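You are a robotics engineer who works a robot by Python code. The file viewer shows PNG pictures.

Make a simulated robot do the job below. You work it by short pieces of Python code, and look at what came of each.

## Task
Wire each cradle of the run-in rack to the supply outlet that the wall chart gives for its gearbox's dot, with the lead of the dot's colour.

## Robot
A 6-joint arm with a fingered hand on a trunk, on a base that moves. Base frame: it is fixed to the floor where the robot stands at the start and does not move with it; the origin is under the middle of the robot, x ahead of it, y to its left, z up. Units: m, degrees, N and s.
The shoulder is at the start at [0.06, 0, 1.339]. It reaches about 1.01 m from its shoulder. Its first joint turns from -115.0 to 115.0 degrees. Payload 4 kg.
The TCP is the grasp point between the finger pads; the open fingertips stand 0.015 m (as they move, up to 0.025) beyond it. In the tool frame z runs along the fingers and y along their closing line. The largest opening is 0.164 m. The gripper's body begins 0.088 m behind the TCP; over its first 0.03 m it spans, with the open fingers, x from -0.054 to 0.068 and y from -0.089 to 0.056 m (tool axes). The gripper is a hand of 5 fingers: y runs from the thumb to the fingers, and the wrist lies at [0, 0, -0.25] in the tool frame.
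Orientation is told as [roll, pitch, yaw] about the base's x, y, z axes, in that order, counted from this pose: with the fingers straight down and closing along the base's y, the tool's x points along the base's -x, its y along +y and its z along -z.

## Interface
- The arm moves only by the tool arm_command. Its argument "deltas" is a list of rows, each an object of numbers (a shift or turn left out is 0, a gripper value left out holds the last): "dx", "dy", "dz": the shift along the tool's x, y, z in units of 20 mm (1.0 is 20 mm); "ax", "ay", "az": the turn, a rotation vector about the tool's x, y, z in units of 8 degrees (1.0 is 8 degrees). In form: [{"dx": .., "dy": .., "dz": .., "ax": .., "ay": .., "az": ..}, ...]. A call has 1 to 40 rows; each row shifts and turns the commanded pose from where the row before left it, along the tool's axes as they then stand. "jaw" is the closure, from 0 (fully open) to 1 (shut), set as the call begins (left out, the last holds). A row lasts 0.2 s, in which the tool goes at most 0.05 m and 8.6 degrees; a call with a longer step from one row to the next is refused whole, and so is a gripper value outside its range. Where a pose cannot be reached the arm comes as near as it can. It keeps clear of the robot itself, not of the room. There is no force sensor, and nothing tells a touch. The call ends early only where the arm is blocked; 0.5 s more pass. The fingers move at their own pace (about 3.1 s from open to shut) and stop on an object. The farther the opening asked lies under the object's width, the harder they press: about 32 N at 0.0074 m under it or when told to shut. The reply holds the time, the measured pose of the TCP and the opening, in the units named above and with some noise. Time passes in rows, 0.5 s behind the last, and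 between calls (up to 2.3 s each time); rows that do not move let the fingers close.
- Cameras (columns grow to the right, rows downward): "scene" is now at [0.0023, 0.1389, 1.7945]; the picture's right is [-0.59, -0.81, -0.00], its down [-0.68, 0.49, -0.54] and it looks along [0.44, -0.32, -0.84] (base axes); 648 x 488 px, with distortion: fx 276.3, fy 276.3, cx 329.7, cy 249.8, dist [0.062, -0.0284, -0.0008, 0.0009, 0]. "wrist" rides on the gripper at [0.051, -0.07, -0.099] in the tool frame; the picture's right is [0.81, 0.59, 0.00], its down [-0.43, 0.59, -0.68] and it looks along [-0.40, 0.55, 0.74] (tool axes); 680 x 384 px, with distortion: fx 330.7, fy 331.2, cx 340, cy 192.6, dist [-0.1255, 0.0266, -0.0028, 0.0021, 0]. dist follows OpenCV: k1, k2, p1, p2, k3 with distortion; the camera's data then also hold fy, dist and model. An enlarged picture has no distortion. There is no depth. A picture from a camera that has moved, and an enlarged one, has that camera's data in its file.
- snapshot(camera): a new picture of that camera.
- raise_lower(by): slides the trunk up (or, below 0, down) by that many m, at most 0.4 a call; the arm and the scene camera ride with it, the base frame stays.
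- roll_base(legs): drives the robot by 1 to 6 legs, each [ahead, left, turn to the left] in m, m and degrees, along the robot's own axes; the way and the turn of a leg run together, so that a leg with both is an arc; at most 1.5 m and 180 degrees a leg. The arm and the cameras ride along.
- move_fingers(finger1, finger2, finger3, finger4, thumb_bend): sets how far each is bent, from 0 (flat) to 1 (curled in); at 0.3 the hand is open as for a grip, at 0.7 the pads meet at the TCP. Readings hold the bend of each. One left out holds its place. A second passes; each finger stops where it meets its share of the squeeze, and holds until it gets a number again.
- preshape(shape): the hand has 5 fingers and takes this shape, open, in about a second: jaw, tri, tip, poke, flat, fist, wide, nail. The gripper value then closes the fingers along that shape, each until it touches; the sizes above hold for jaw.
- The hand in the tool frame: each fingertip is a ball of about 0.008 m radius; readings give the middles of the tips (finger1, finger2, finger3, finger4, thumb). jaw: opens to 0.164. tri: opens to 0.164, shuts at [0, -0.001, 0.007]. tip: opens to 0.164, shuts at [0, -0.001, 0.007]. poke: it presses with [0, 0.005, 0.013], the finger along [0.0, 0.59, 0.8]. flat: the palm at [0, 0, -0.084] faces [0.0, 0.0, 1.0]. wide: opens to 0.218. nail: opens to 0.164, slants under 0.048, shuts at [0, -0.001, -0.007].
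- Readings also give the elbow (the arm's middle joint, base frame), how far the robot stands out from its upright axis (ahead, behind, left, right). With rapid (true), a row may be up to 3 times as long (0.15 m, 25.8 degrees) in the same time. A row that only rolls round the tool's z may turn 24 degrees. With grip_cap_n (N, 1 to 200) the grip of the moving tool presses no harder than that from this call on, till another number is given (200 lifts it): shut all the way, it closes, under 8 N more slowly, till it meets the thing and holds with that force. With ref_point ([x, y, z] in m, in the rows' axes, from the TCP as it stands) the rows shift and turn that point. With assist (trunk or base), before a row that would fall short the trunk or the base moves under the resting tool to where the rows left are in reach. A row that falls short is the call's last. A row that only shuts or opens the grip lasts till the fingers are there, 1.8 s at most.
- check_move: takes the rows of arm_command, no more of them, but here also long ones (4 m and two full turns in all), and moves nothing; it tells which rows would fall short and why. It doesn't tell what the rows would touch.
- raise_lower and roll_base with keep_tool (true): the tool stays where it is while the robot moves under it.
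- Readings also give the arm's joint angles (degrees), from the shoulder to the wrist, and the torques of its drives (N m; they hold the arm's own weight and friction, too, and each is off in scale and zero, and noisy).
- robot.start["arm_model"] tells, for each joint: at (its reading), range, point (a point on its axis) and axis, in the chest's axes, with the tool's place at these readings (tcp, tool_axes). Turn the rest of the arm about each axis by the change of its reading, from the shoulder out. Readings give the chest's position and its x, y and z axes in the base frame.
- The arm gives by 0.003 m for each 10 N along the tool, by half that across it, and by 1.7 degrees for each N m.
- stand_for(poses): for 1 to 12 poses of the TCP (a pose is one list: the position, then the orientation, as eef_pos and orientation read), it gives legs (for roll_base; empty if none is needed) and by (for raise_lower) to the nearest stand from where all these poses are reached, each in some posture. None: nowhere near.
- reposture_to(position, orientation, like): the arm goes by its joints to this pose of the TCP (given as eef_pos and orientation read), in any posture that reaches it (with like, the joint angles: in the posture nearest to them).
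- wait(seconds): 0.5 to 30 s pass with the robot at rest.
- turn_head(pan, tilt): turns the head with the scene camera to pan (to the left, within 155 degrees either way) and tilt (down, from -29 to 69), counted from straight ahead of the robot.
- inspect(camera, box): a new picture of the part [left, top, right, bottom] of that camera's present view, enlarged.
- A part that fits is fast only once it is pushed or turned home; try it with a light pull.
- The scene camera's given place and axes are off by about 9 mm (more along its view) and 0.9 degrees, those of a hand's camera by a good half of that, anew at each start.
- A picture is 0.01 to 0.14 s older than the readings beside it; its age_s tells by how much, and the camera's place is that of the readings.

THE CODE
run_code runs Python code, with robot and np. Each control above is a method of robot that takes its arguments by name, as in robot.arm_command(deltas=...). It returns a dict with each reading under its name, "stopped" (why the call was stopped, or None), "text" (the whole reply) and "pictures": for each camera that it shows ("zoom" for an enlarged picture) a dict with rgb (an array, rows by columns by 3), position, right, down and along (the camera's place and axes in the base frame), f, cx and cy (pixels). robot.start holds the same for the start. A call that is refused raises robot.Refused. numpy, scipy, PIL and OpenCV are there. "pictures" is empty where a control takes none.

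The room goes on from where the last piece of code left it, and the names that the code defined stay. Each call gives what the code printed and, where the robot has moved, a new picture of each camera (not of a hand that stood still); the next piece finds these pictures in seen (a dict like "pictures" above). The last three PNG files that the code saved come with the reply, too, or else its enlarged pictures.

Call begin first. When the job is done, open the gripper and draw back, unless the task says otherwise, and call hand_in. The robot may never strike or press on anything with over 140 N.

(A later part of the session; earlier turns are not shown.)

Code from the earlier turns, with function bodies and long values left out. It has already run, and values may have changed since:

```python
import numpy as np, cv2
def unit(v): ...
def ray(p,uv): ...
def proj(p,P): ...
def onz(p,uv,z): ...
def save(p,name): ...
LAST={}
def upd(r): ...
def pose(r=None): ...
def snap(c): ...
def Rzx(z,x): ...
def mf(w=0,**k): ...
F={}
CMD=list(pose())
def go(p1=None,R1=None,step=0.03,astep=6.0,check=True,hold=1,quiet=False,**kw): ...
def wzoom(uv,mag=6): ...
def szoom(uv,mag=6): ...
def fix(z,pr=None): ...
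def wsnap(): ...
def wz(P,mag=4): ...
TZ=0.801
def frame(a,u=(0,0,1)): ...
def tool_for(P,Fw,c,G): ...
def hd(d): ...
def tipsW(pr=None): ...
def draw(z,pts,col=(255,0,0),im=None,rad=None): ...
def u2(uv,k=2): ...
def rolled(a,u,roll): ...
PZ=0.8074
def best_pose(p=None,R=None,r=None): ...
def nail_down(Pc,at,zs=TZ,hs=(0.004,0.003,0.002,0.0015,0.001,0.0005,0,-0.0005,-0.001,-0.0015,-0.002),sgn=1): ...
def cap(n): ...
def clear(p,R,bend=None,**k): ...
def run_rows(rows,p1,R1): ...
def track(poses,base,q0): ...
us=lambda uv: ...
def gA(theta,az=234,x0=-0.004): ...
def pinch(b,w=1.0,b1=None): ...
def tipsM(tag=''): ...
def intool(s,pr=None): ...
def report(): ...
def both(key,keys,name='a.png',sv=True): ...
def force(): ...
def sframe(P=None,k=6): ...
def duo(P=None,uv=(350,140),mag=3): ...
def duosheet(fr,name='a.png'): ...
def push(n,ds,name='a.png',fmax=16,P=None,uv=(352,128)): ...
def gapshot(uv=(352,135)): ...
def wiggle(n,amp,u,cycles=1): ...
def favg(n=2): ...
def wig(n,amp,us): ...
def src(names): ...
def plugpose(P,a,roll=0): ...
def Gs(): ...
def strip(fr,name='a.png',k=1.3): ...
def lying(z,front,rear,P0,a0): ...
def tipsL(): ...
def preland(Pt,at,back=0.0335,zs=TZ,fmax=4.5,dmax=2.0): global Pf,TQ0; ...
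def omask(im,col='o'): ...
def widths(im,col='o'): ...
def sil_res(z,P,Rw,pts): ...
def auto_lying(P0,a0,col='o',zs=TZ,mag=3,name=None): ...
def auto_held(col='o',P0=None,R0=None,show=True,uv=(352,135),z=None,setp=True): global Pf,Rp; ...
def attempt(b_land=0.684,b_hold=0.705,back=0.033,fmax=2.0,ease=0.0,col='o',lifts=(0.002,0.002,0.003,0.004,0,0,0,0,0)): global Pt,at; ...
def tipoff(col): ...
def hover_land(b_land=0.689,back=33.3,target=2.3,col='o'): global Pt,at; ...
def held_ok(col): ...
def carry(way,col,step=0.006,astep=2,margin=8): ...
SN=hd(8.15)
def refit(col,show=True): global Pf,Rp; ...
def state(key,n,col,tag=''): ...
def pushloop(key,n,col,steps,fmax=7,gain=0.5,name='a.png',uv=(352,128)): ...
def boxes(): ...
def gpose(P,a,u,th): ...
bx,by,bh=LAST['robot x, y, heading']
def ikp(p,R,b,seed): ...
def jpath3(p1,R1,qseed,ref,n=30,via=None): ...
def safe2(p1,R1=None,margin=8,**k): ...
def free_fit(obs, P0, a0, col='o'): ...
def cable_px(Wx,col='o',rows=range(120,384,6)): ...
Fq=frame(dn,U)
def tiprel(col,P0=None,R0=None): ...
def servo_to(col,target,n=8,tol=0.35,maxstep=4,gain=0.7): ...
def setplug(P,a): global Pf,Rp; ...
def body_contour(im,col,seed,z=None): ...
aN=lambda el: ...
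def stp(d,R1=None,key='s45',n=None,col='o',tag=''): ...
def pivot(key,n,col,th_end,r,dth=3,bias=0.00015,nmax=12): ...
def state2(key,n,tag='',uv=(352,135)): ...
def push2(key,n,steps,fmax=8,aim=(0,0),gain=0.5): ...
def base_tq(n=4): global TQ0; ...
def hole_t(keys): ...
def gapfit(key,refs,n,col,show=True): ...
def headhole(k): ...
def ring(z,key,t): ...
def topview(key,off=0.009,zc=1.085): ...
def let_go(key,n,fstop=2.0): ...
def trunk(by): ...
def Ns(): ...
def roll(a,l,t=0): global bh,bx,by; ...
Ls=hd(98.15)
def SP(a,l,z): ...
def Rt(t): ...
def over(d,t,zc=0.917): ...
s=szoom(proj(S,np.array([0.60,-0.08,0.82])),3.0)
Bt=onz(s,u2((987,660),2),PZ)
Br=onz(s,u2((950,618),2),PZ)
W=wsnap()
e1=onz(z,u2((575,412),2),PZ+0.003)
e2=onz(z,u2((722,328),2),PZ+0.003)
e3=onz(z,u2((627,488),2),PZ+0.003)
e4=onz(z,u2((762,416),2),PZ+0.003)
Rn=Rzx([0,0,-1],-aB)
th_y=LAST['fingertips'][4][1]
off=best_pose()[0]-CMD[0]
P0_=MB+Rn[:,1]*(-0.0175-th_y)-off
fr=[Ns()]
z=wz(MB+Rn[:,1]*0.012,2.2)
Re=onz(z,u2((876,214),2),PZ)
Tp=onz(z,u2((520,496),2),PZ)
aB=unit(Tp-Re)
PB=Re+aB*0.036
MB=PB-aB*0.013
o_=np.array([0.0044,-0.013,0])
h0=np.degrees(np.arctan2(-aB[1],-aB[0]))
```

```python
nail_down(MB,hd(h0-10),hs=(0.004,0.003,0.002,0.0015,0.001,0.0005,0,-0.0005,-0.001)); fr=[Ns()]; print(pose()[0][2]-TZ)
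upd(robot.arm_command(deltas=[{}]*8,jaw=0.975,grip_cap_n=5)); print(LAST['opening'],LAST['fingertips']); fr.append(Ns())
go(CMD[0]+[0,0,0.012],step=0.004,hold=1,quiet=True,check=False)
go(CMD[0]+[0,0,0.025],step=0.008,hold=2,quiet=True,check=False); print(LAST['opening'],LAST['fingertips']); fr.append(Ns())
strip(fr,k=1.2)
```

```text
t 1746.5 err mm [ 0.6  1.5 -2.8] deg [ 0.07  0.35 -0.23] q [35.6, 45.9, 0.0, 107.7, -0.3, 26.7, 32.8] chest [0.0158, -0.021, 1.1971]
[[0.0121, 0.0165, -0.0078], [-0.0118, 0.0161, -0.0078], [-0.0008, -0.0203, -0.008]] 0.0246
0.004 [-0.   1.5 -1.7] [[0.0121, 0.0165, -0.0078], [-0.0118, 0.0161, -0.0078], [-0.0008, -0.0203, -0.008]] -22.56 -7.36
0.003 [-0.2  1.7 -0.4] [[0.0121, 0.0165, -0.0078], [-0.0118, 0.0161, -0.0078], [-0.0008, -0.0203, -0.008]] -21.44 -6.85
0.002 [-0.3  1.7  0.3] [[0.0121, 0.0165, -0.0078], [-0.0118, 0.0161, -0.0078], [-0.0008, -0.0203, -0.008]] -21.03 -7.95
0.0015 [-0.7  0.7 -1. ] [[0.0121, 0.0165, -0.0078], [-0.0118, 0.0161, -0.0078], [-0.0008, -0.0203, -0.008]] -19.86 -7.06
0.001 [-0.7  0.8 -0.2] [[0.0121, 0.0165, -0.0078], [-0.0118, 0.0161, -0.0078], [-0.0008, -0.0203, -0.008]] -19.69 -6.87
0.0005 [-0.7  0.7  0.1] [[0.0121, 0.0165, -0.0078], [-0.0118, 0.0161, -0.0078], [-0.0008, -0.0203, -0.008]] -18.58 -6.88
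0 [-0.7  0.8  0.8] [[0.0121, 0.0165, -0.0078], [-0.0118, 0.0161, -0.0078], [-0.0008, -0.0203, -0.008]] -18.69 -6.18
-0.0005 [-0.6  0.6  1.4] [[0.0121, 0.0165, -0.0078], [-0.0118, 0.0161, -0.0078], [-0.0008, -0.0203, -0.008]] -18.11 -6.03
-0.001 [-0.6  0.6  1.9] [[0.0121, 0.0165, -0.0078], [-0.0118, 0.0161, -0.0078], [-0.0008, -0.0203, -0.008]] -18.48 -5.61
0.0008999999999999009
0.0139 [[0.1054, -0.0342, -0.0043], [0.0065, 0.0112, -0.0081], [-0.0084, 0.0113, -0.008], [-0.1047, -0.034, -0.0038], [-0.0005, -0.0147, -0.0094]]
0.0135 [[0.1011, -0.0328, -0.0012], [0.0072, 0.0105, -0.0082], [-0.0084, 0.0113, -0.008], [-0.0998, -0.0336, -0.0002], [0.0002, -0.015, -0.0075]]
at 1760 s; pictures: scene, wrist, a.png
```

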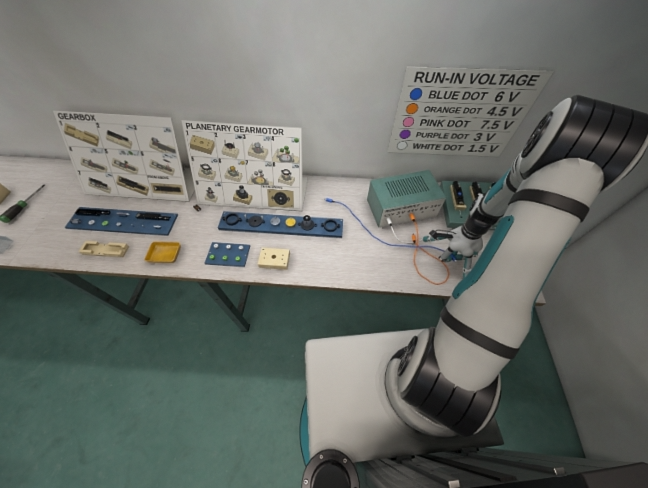

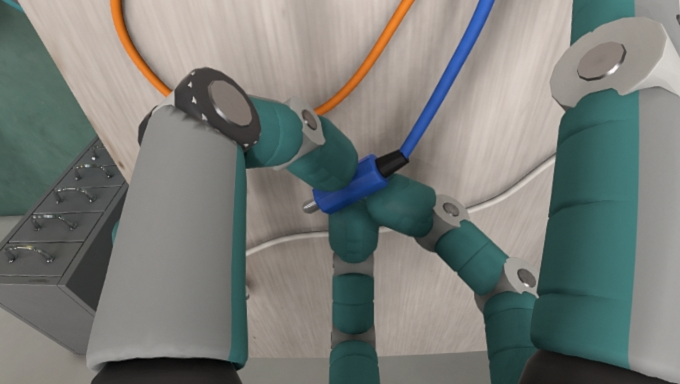

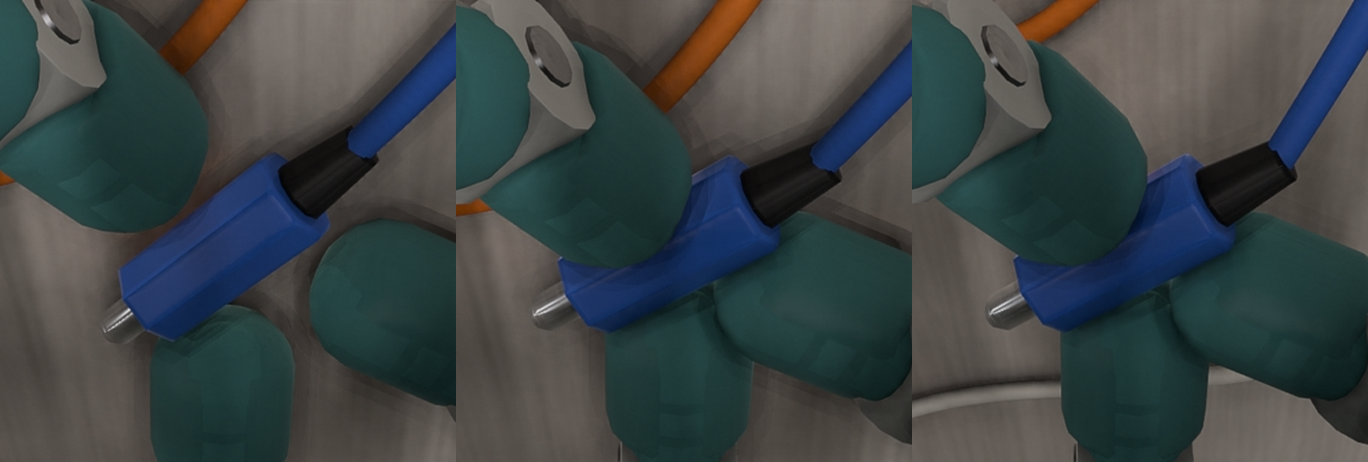

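```python
zt=intool(fix(wzoom((355,180),2.5)))
def onplane(z,uv,n,d):
    r=np.array(ray(z,uv)); r=r if r.shape==(3,) else r[1]; return z['position']+r*(d-z['position']@n)/(r@n)
Rt_=onplane(zt,(461.7,133),np.array([0,0,1.]),-0.006); Tt_=onplane(zt,(215,261),np.array([0,0,1.]),-0.006); at_=unit(Tt_-Rt_); rear_t=Rt_+at_*0.010; print(Rt_,Tt_,at_,np.linalg.norm(Tt_-Rt_))
def Rup(t):
    a=SN*np.cos(np.radians(t))+np.array([0,0,np.sin(np.radians(t))]); zz=np.array([0,0,-np.cos(np.radians(t))])+SN*np.sin(np.radians(t)); return Rzx(zz,-a)
go(np.array([0.47,-0.29,0.91]),Rzx([0,0,-1],hd(70)),step=0.008,astep=4,hold=0,quiet=True)
go(np.array([0.52,-0.25,0.95]),Rzx([0,0,-1],hd(140)),step=0.008,astep=4,hold=0,quiet=True)
go(np.array([0.57,-0.25,0.95]),Rup(0),step=0.008,astep=4,hold=0,quiet=True)
tgt=SP(-0.001,-0.130,0.9135+0.0065)
go(tgt+[0,0,0.012]-Rup(5)@rear_t,Rup(5),step=0.006,astep=3,hold=2); go(hold=2,quiet=True); go(hold=2,quiet=True); print(LAST['opening'],tipsW()[:,2]-0.9135)
W=wsnap(); z=fix(wzoom(proj(W,tgt),2)); im=draw(z,[SP(0,l,0.9135) for l in np.arange(-0.19,-0.08,0.01)]); im=draw(z,[best_pose()[0]+best_pose()[1]@rear_t,tgt],(0,255,0),im)
save(cv2.resize(im,None,fx=2,fy=2,interpolation=cv2.INTER_CUBIC),'a.png')
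```

```text
[ 0.0225 -0.0021 -0.006 ] [-0.0227 -0.0024 -0.006 ] [-1.     -0.0081  0.    ] 0.04520084096128604
t 1774.3 err mm [-0.1  0.7 -1.9] deg [-0.27  0.47 -0.17] q [21.3, 48.4, 0.0, 81.1, 2.8, 46.5, -120.9] chest [0.0174, -0.0218, 1.1972]
0.0139 [0.0016 0.0193 0.0201 0.0201 0.0211]
at 1776 s; pictures: scene, wrist, a.png
```

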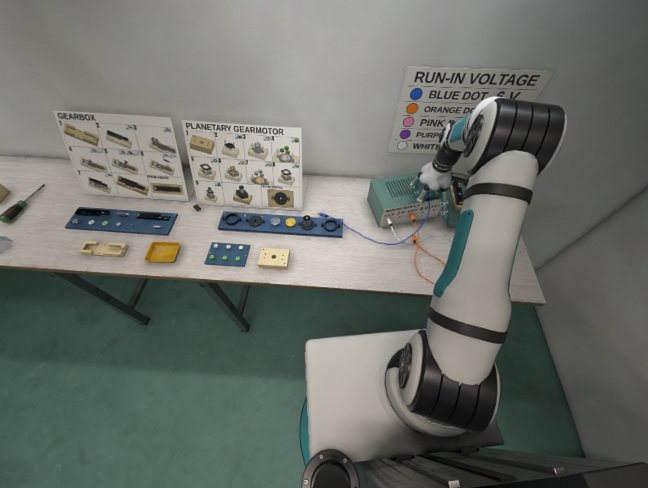

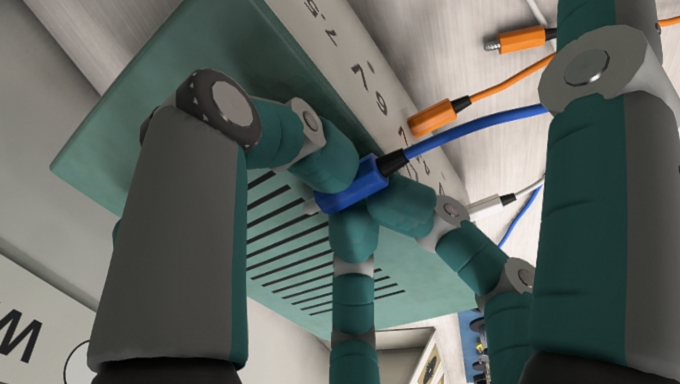

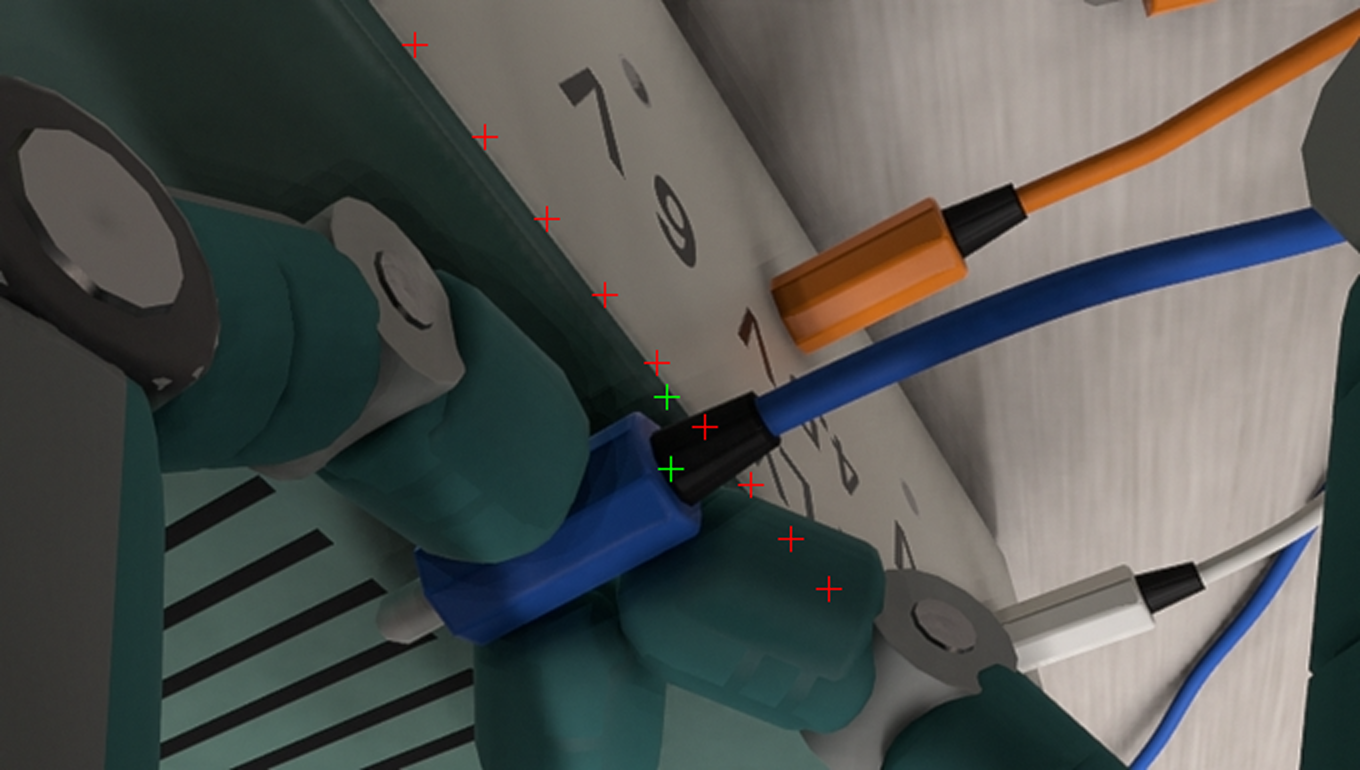

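```python
S=snap('scene'); s2=szoom((335,222),6); save(cv2.resize(s2['rgb'],None,fx=2,fy=2,interpolation=cv2.INTER_CUBIC),'b.png')
```

```text
at 1776 s; pictures: b.png
```

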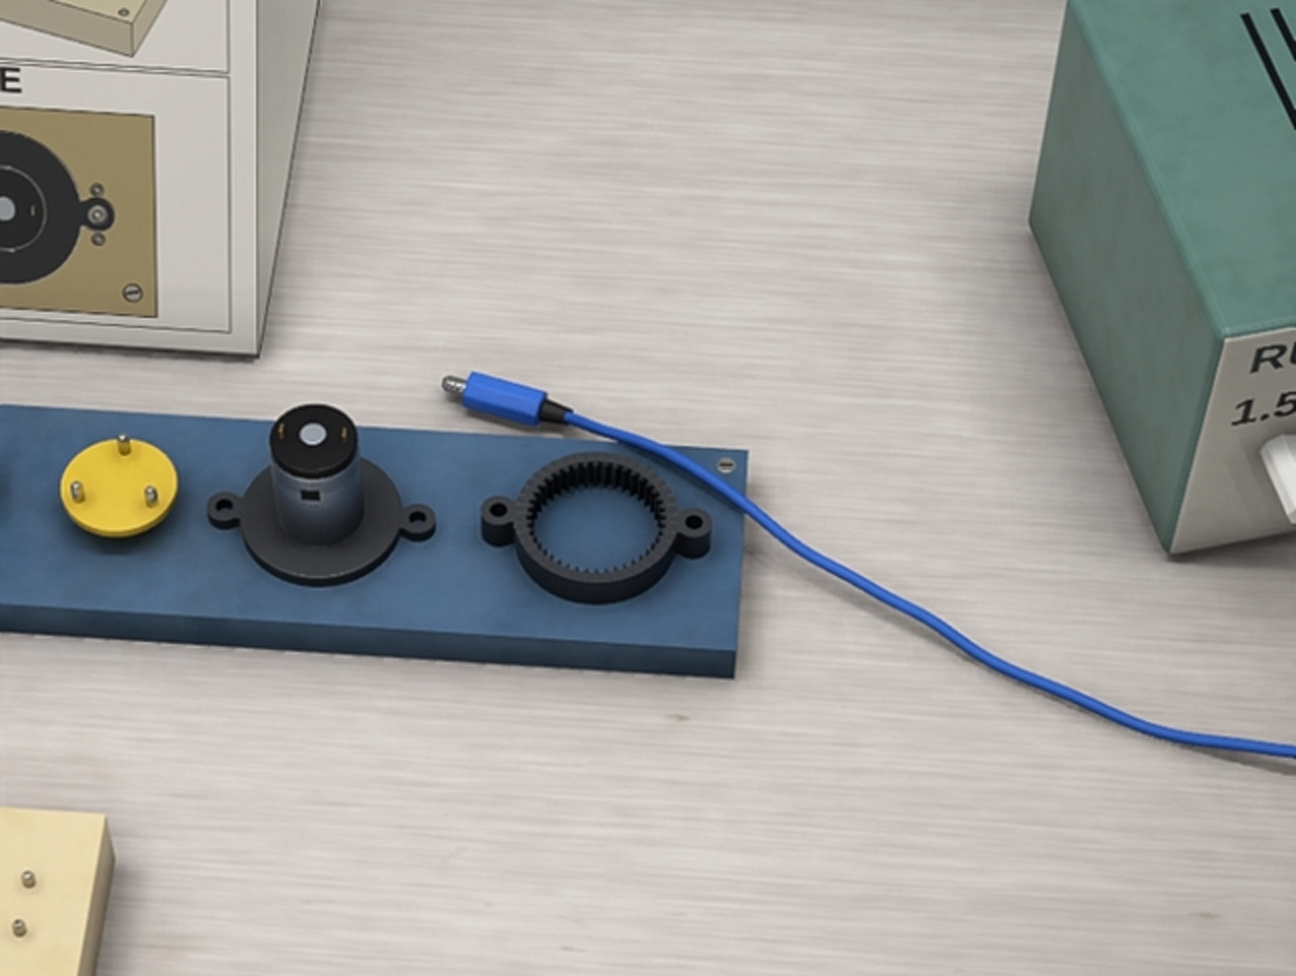

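```python
Pf=rear_t.copy(); base_tq(2); fr=[]
for d in (-0.006,-0.003,-0.0015,-0.001,-0.001):
    go(CMD[0]+[0,0,d],step=0.002,hold=2,quiet=True,check=False); p,R=best_pose(); f_=force(); print(((p+R@rear_t-tgt)*1000).round(1),((tipsW()[:,2]-0.9135)*1000).round(1),f_.round(1))
    if f_[2]<-3 or (p+R@rear_t-tgt)[2]<0.0005: break
fr.append(Ns())
upd(robot.arm_command(deltas=[{}]*6,jaw=0.89)); print(LAST['opening']); fr.append(Ns())
upd(robot.wait(seconds=1)); fr.append(Ns()); strip(fr,k=1.2)
```

```text
[0.2 0.4 3.6] [-5.  12.7 13.5 13.5 14.5] [-0.1 -0.1 -0.6]
[0.3 0.1 0.4] [-8.2  9.5 10.3 10.3 11.3] [-0.2 -0.3 -0.7]
0.0178
at 1782 s; pictures: scene, wrist, a.png
```

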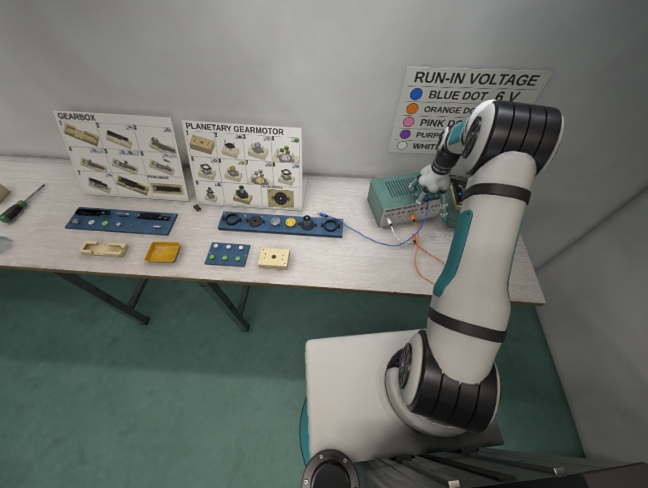

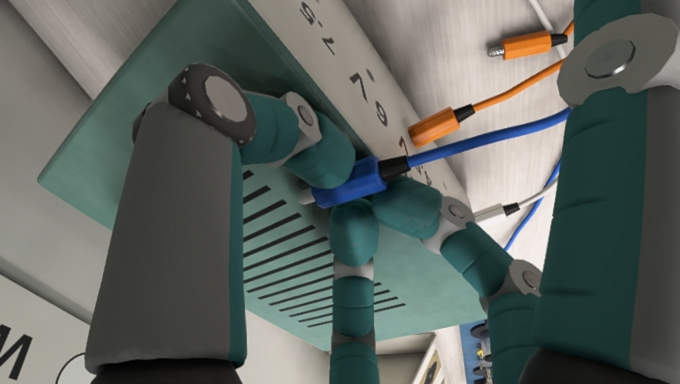

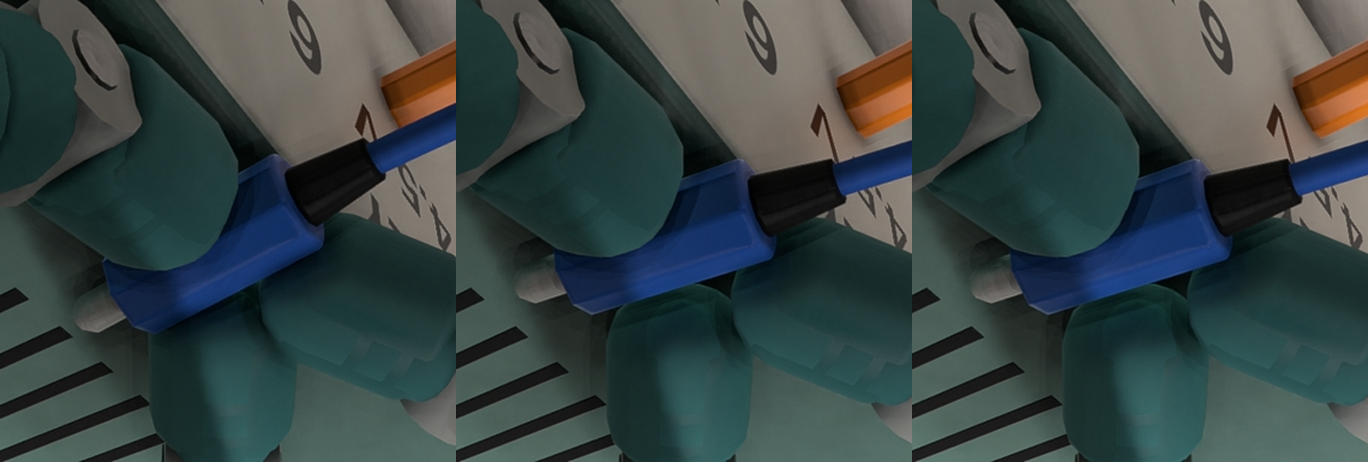

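```python
fr=[]
upd(robot.arm_command(deltas=[{}]*4,jaw=0.84)); print(LAST['opening']); fr.append(Ns())
upd(robot.wait(seconds=1)); fr.append(Ns()); strip(fr,k=1.5)
```

```text
0.0263
at 1785 s; pictures: scene, wrist, a.png
```

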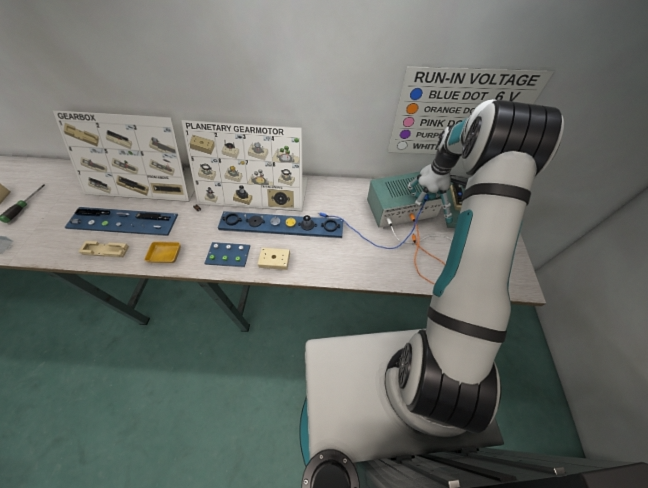

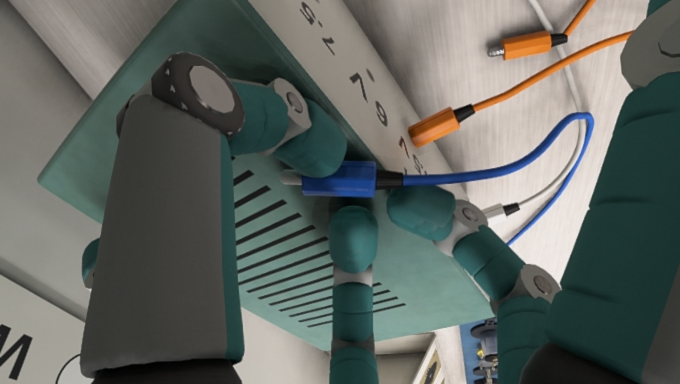

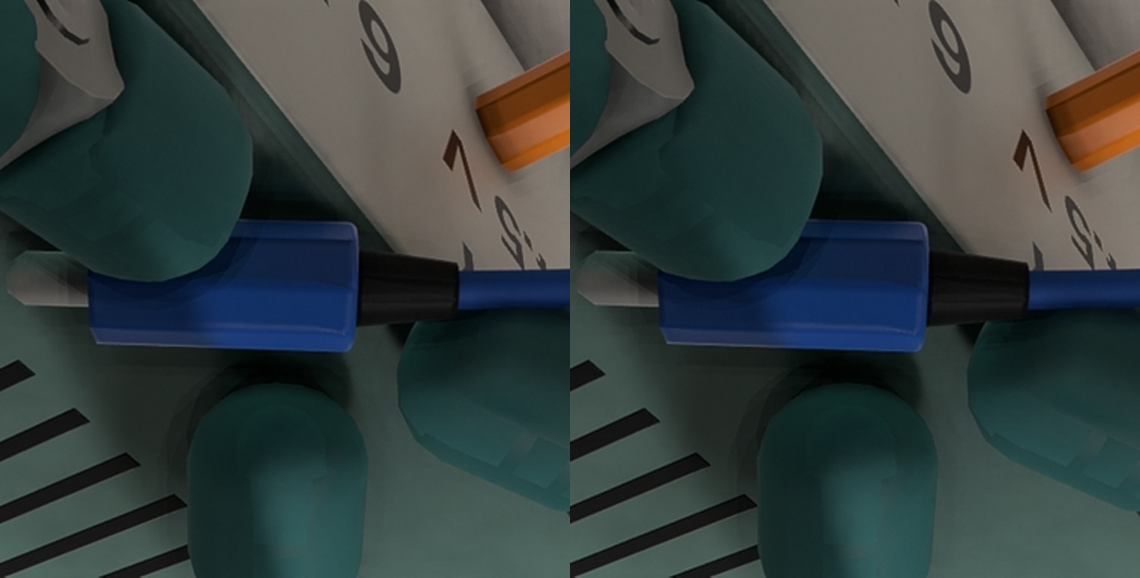

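```python
fr=[]
go(CMD[0]+Ls*0.008,step=0.002,hold=2,quiet=True,check=False); fr.append(Ns())
go(CMD[0]+[0,0,0.018],step=0.003,hold=2,quiet=True,check=False); fr.append(Ns()); strip(fr,'b.png',k=1.5)
go(CMD[0]+[0,0,0.025],step=0.006,hold=2,quiet=True,check=False); go(hold=2,quiet=True)
W=wsnap(); save(cv2.resize(draw(W,[SP(0,l,0.9135) for l in np.arange(-0.19,-0.02,0.01)]),None,fx=2,fy=2,interpolation=cv2.INTER_CUBIC),'a.png')
```

```text
at 1790 s; pictures: scene, wrist, b.png, a.png
```

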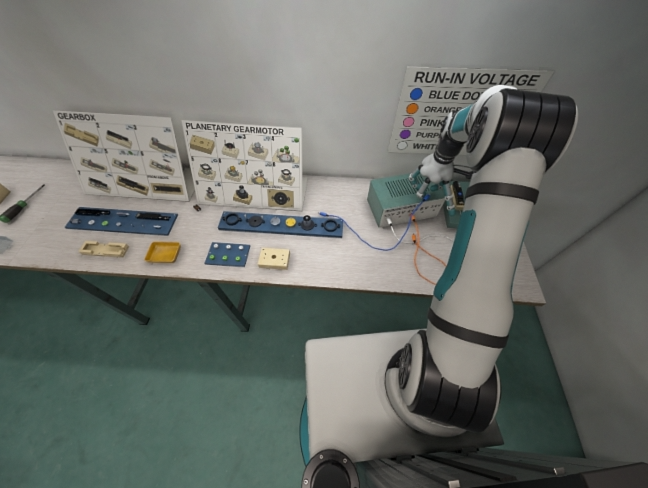

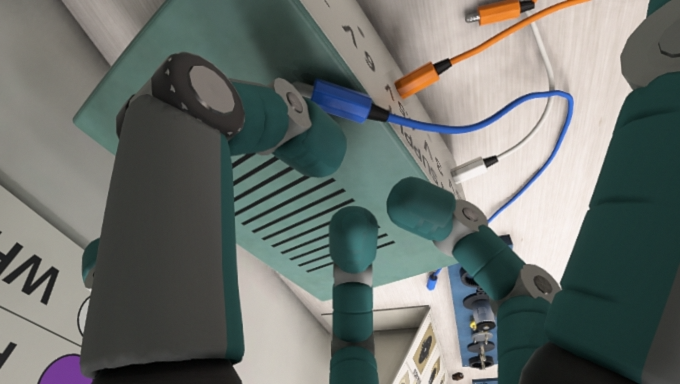

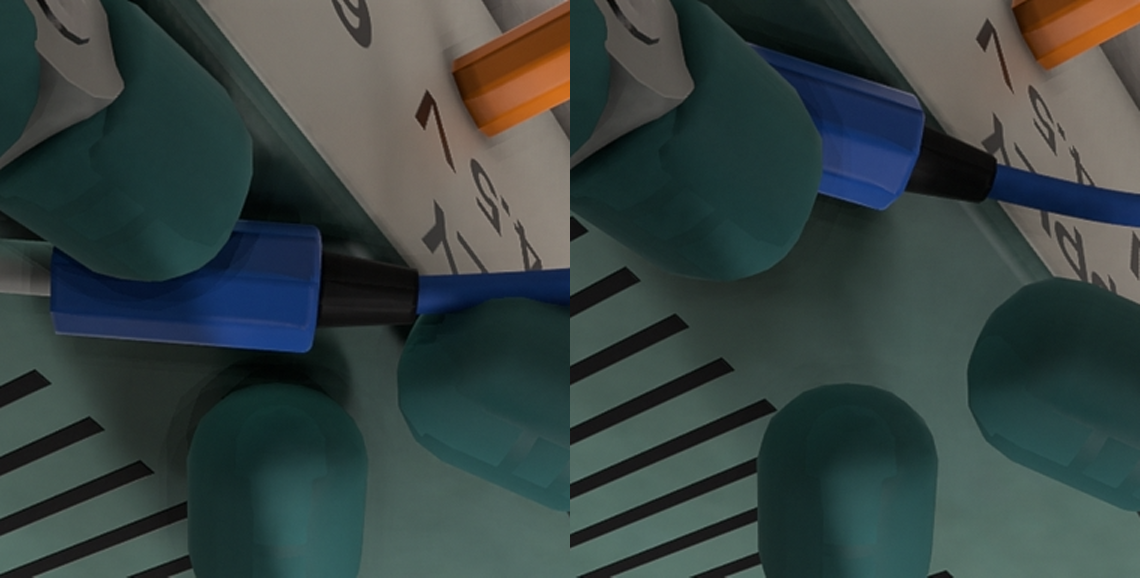

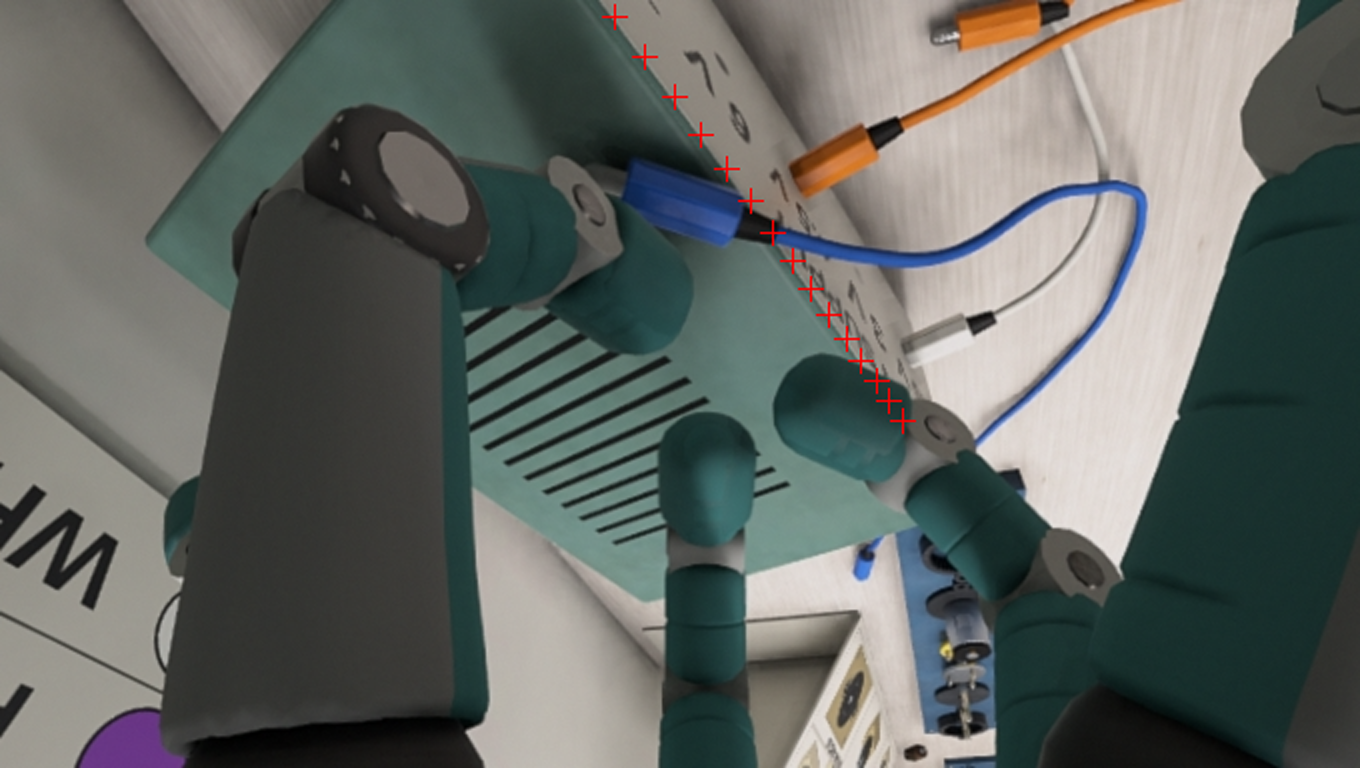

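```python
ZS=0.9135
Re=onz(W,u2((776,232),2),ZS+0.0065); Fr_=onz(W,u2((630,182),2),ZS+0.0065); aB=unit(Fr_-Re); PB=Re+aB*0.036
def sc(X): return ((np.array(X)-F['s15'])@np.array([SN,Ls]).T*1000).round(1)
print(sc(Re),sc(PB),np.degrees(np.arctan2(aB[1],aB[0])),np.linalg.norm(Fr_-Re))
DARK=35
PB,aB=auto_lying(PB,aB,'b',zs=ZS,mag=3.5,name='a.png'); print(sc(PB),'pinch',sc(PB-aB*0.0335),'tips',sc(PB-aB*0.0335+frame(aB)[:,1]*0.0098),sc(PB-aB*0.0335-frame(aB)[:,1]*0.0098))
```

```text
[  -2.8 -113.1] [  17.9 -142.6] -46.65105550718486 0.03511842573979969
lying [ 0.6894 -0.2564  0.9199] head -45.3 rms 0.78 161
[  19.4 -141.5] pinch [  -0.5 -114.6] tips [   7.4 -108.8] [  -8.4 -120.4]
at 1790 s; pictures: a.png
```

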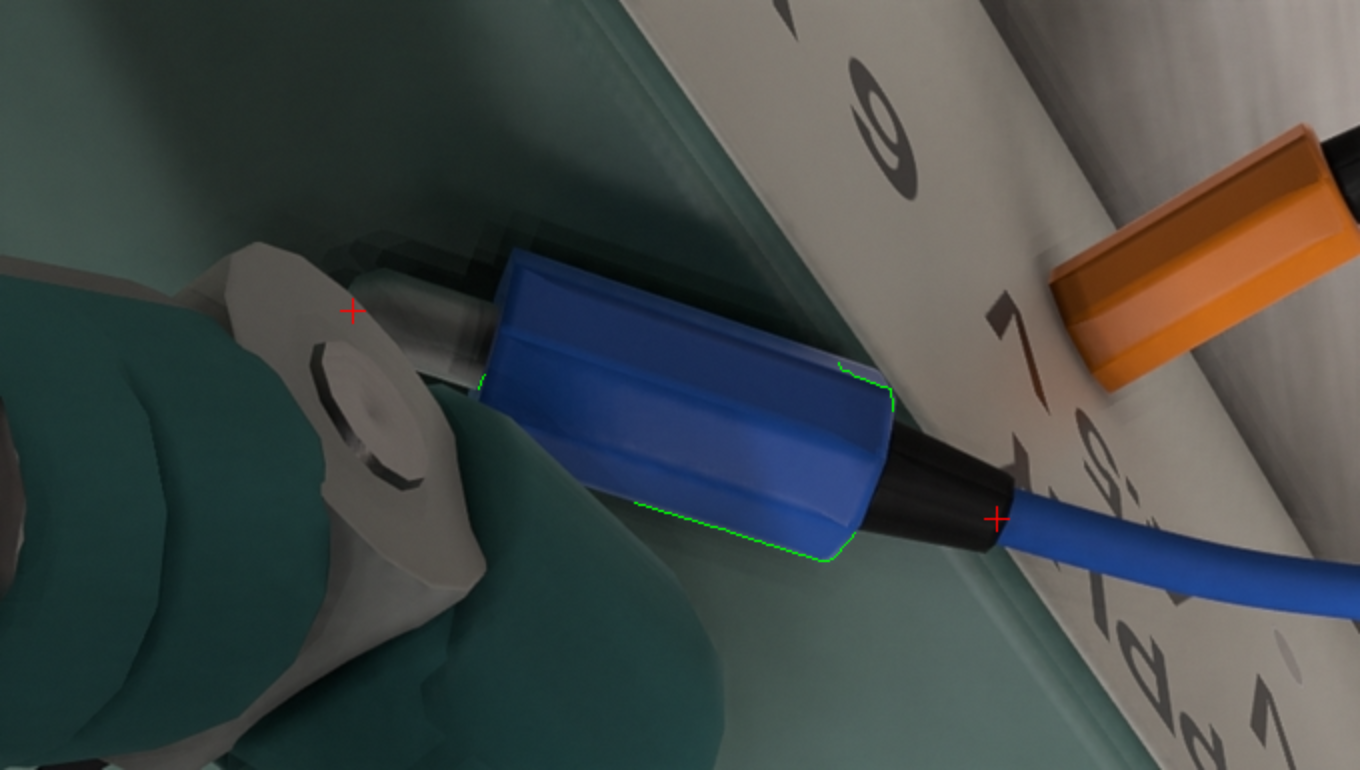

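```python
_om=omask
def omask(im,col='o'):
    f=im.astype(float)
    if col=='b':
        d=f[...,2]-(f[...,0]+f[...,1])/2; core=d[(d>28)&(f[...,2]>1.5*f[...,1])]; t=0.42*np.median(core) if len(core) else 35
        return np.clip(0.5+(d-t)/(1.6*t),0,1)
    if col=='o': return np.clip(((f[...,0]-f[...,2])/(f[...,0]+1)-0.25)/0.4,0,1)
TEAL=False
def body_contour(im,col,seed,z=None):
    m=omask(im,col); b=(m>0.5).astype(np.uint8)
    b=cv2.morphologyEx(b,cv2.MORPH_CLOSE,np.ones((5,5),np.uint8))
    o=cv2.morphologyEx(b,cv2.MORPH_OPEN,cv2.getStructuringElement(cv2.MORPH_ELLIPSE,(33,33)))
    n,lab,st,ce=cv2.connectedComponentsWithStats(o); i=1+np.argmin(np.linalg.norm(ce[1:]-seed,axis=1))
    near=cv2.dilate((lab==i).astype(np.uint8),np.ones((21,21),np.uint8)); b2=(b*near).astype(np.uint8)
    cn=max(cv2.findContours(b2,cv2.RETR_EXTERNAL,cv2.CHAIN_APPROX_NONE)[0],key=len); cs=cn[:,0].astype(float)
    # keep only points on the convex hull's outline: relief, pin and fingers all bite concave notches into it
    H=cv2.convexHull(cn); ok=np.array([cv2.pointPolygonTest(H,(float(x),float(y)),True) for x,y in cs])<1.3
    if TEAL:
        f=cv2.GaussianBlur(im,(3,3),0).astype(float); teal=(f[...,1]>f[...,0]*1.35+4)&(f[...,2]>f[...,1]*0.84)&(f[...,2]<f[...,1]*1.12)
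        ok&=cv2.dilate(teal.astype(np.uint8),np.ones((9,9),np.uint8))[cs[:,1].astype(int),cs[:,0].astype(int)]==0
    ok&=(cs[:,1]>1)&(cs[:,1]<im.shape[0]-2)
    return cs[ok],ce[i]
PB,aB=auto_lying(PB,aB,'b',zs=ZS,mag=3.5,name='a.png'); print(sc(PB))
go(CMD[0]+[-0.06,0,0.08],Rzx([0,0,-1],hd(150)),step=0.02,hold=0,quiet=True)
cap(12); mf(0,f1=0.45,f2=0.45,f4=0.45,th=0.15); mf(1.5,f3=1.0); mf(1.0,f1=0.56,f2=0.62,f4=0.62)
def rpose(P,a,roll,th):
    c_,G_=gA(th,306,-0.003); return tool_for(np.array(P,float),rolled(a,[0,0,1],roll),c_,G_)
Pp=PB-aB*0.0335
for dz in (0,-0.12):
  for th in (40,50):
    w=rpose(Pp,aB,20,th); print(dz,th,ikp(*w,(bx,by,bh,dz),[20,50,0,80,-70,25,130]),clear(*w,bend=[0.56,0.692,1,0.692,0.18],n=2))
  for th in (45,20): print('   s6',th,ikp(*gpose(F['s6']-SN*0.04,SN,[0,0,1],th),(bx,by,bh,dz),[25,50,0,90,90,25,0]))
print(rolled(aB,[0,0,1],20)[:,1])
```

```text
lying [ 0.6889 -0.2567  0.9199] head -45.9 rms 1.3 449
[  18.9 -141.8]
{'f1': 0.45, 'f2': 0.45, 'f4': 0.45, 'th': 0.15} -> [0.24, 0.56, 0.7, 0.23, 0.39] [[0.0923, -0.0305, 0.0027], [0.0227, 0.0332, 0.0011], [-0.0114, 0.0173, -0.0073], [-0.0937, -0.0311, 0.0033], [-0.0001, -0.0679, 0.0059]] 0.0857
{'f3': 1.0} -> [0.42, 0.45, 0.91, 0.4, 0.31] [[0.0617, -0.02, 0.0079], [0.035, 0.048, 0.0072], [0.0052, -0.009, -0.0342], [-0.0646, -0.0206, 0.0088], [0.0006, -0.1063, -0.0022]] 0.0909
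{'f1': 0.56, 'f2': 0.62, 'f4': 0.62} -> [0.56, 0.59, 1.0, 0.6, 0.21] [[0.0357, -0.0115, 0.0068], [0.0164, 0.0231, 0.0077], [0.0136, -0.0172, -0.0467], [-0.0264, -0.0074, 0.0081], [-0.0001, -0.1138, -0.0071]] 0.0948
0 40 ([16, 40, 0, 121, 21, -34, 161], 0.0) [(-0.3, 'supply', 'f2.3.00'), (54.4, 'o_s', 'f2.2.75')]
0 50 ([19, 37, 0, 118, 11, -19, 167], 0.0) [(-0.3, 'supply', 'f2.3.00'), (54.4, 'o_s', 'f2.3.00')]
   s6 45 ([36, 48, 0, 112, 117, 33, -11], 0.0)
   s6 20 ([41, 60, 0, 112, 128, 65, -30], 0.0)
-0.12 40 ([16, 22, 0, 124, 33, -21, 147], 0.0) [(-0.3, 'supply', 'f2.3.00'), (54.4, 'o_s', 'f2.2.75')]
-0.12 50 ([19, 21, 0, 119, 39, -5, 138], 0.0) [(-0.3, 'supply', 'f2.3.00'), (54.4, 'o_s', 'f2.3.00')]
   s6 45 ([36, 31, 0, 117, 97, 29, 12], 0.0)
   s6 20 ([41, 41, 0, 122, 124, 59, -21], 0.0)
[0.6751 0.6536 0.342 ]
at 1798 s; pictures: scene, wrist, a.png
```

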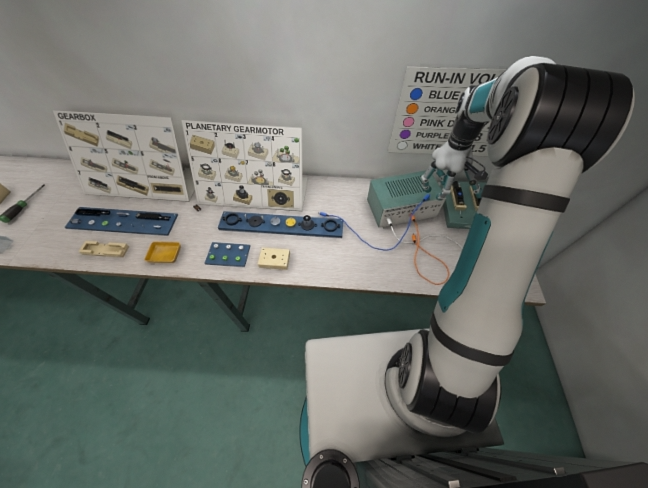

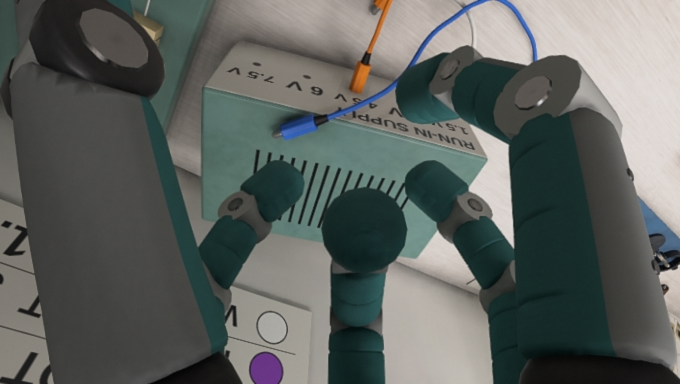

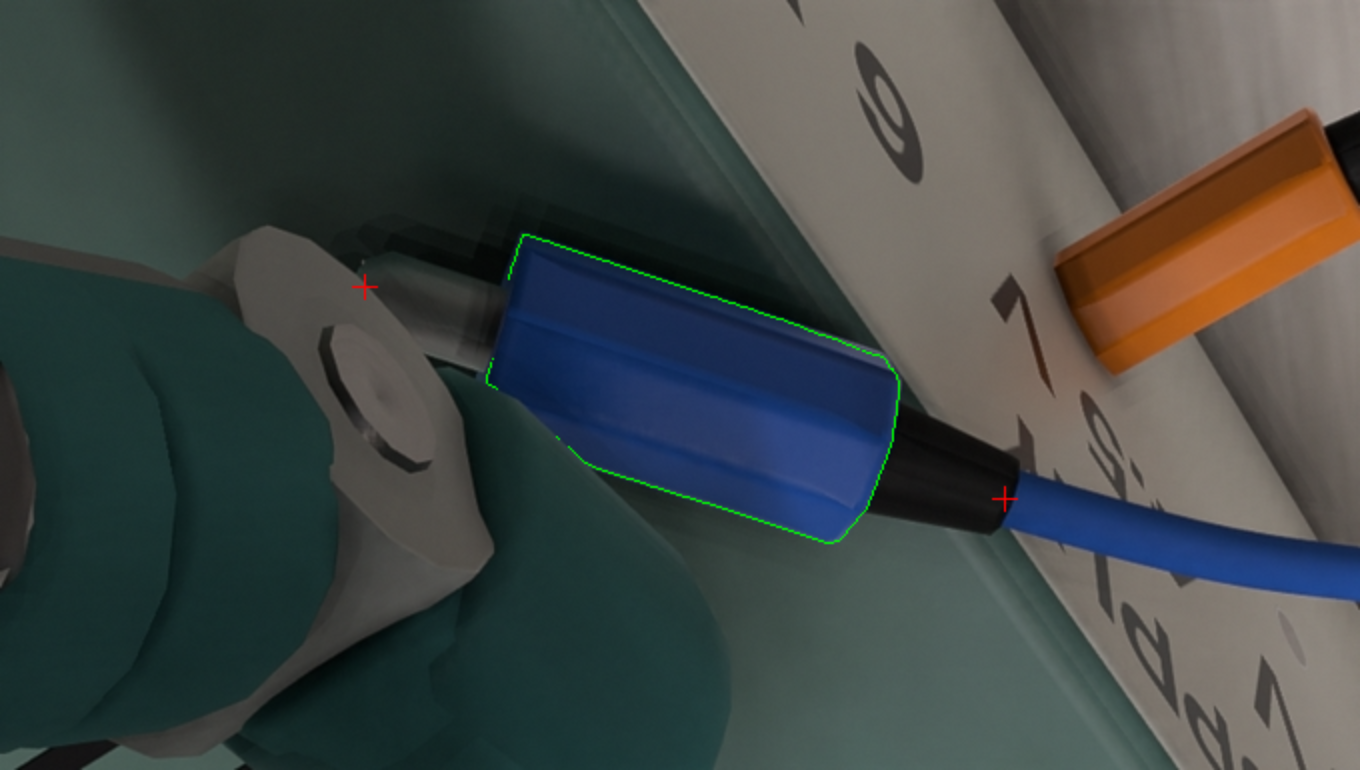

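```python
c,G=gA(38,306,-0.003)
for h in (130,60,-15):
    safe2(*gpose([0.56,-0.17,1.03],hd(h),[0,0,1],90),step=0.03,astep=7,hold=0,quiet=True)
print(LAST['joint angles'])
w=gpose([0.60,-0.17,1.0],hd(-16),[0,0,1],30); print(ikp(*w,(bx,by,bh,0),[16,40,0,121,0,-34,144]))
rows,Ps_=jpath3(*w,[16,40,0,121,0,-34,144],c,n=20); run_rows(rows,*w)
Fq=rolled(aB,[0,0,1],20); w=rpose(Pp+Fq[:,2]*0.03,aB,20,38); print(track([w],(bx,by,bh),LAST['joint angles']))
pinch(0.665,0)
safe2(*w,step=0.012,astep=4,hold=3); go(hold=2,quiet=True); go(hold=2,quiet=True)
TEAL=False; PB,aB=auto_lying(PB,aB,'b',zs=ZS,mag=3.5,name='a.png'); print(sc(PB))
Pq,aq=free_fit([wz(PB-aB*0.013,3.5)],PB,aB,'b')
```

```text
[17.1, 22.6, 0.0, 106.0, -0.1, 51.7, 142.5]
([17, 23, 0, 141, -1, -44, 144], 0.0)
[ 17.8  22.4   0.  106.2   0.1  51.4 141.4] [ 16.6  22.8   0.  140.7  -0.6 -43.5 144.3] (86.9, 'supply', 'f4.3.00')
Traceback (most recent call last):
  File "code269", line 7, in <module>
    rows,Ps_=jpath3(*w,[16,40,0,121,0,-34,144],c,n=20); run_rows(rows,*w)
                                                        ~~~~~~~~^^^^^^^^^
  File "code80", line 3, in run_rows
    t=robot.check_move(deltas=rows)['text']; assert t.startswith('every row'),t
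                                                    ~~~~~~~~~~~~^^^^^^^^^^^^^
AssertionError: would fall short: row 12 (row 12: joint 6 at its end (1 is at the shoulder); short by 0.003 m and 3.0 degrees; another posture of the arm reaches the last pose; with assist the robot looks for a place from which the rows are in reach)
fingertips at the last pose, as now bent (base frame): [[0.61, -0.194, 1.026], [0.592, -0.191, 0.994], [0.568, -0.16, 1.046], [0.605, -0.145, 0.993], [0.655, -0.114, 1.087]]
at 1806 s; pictures: scene, wrist
```

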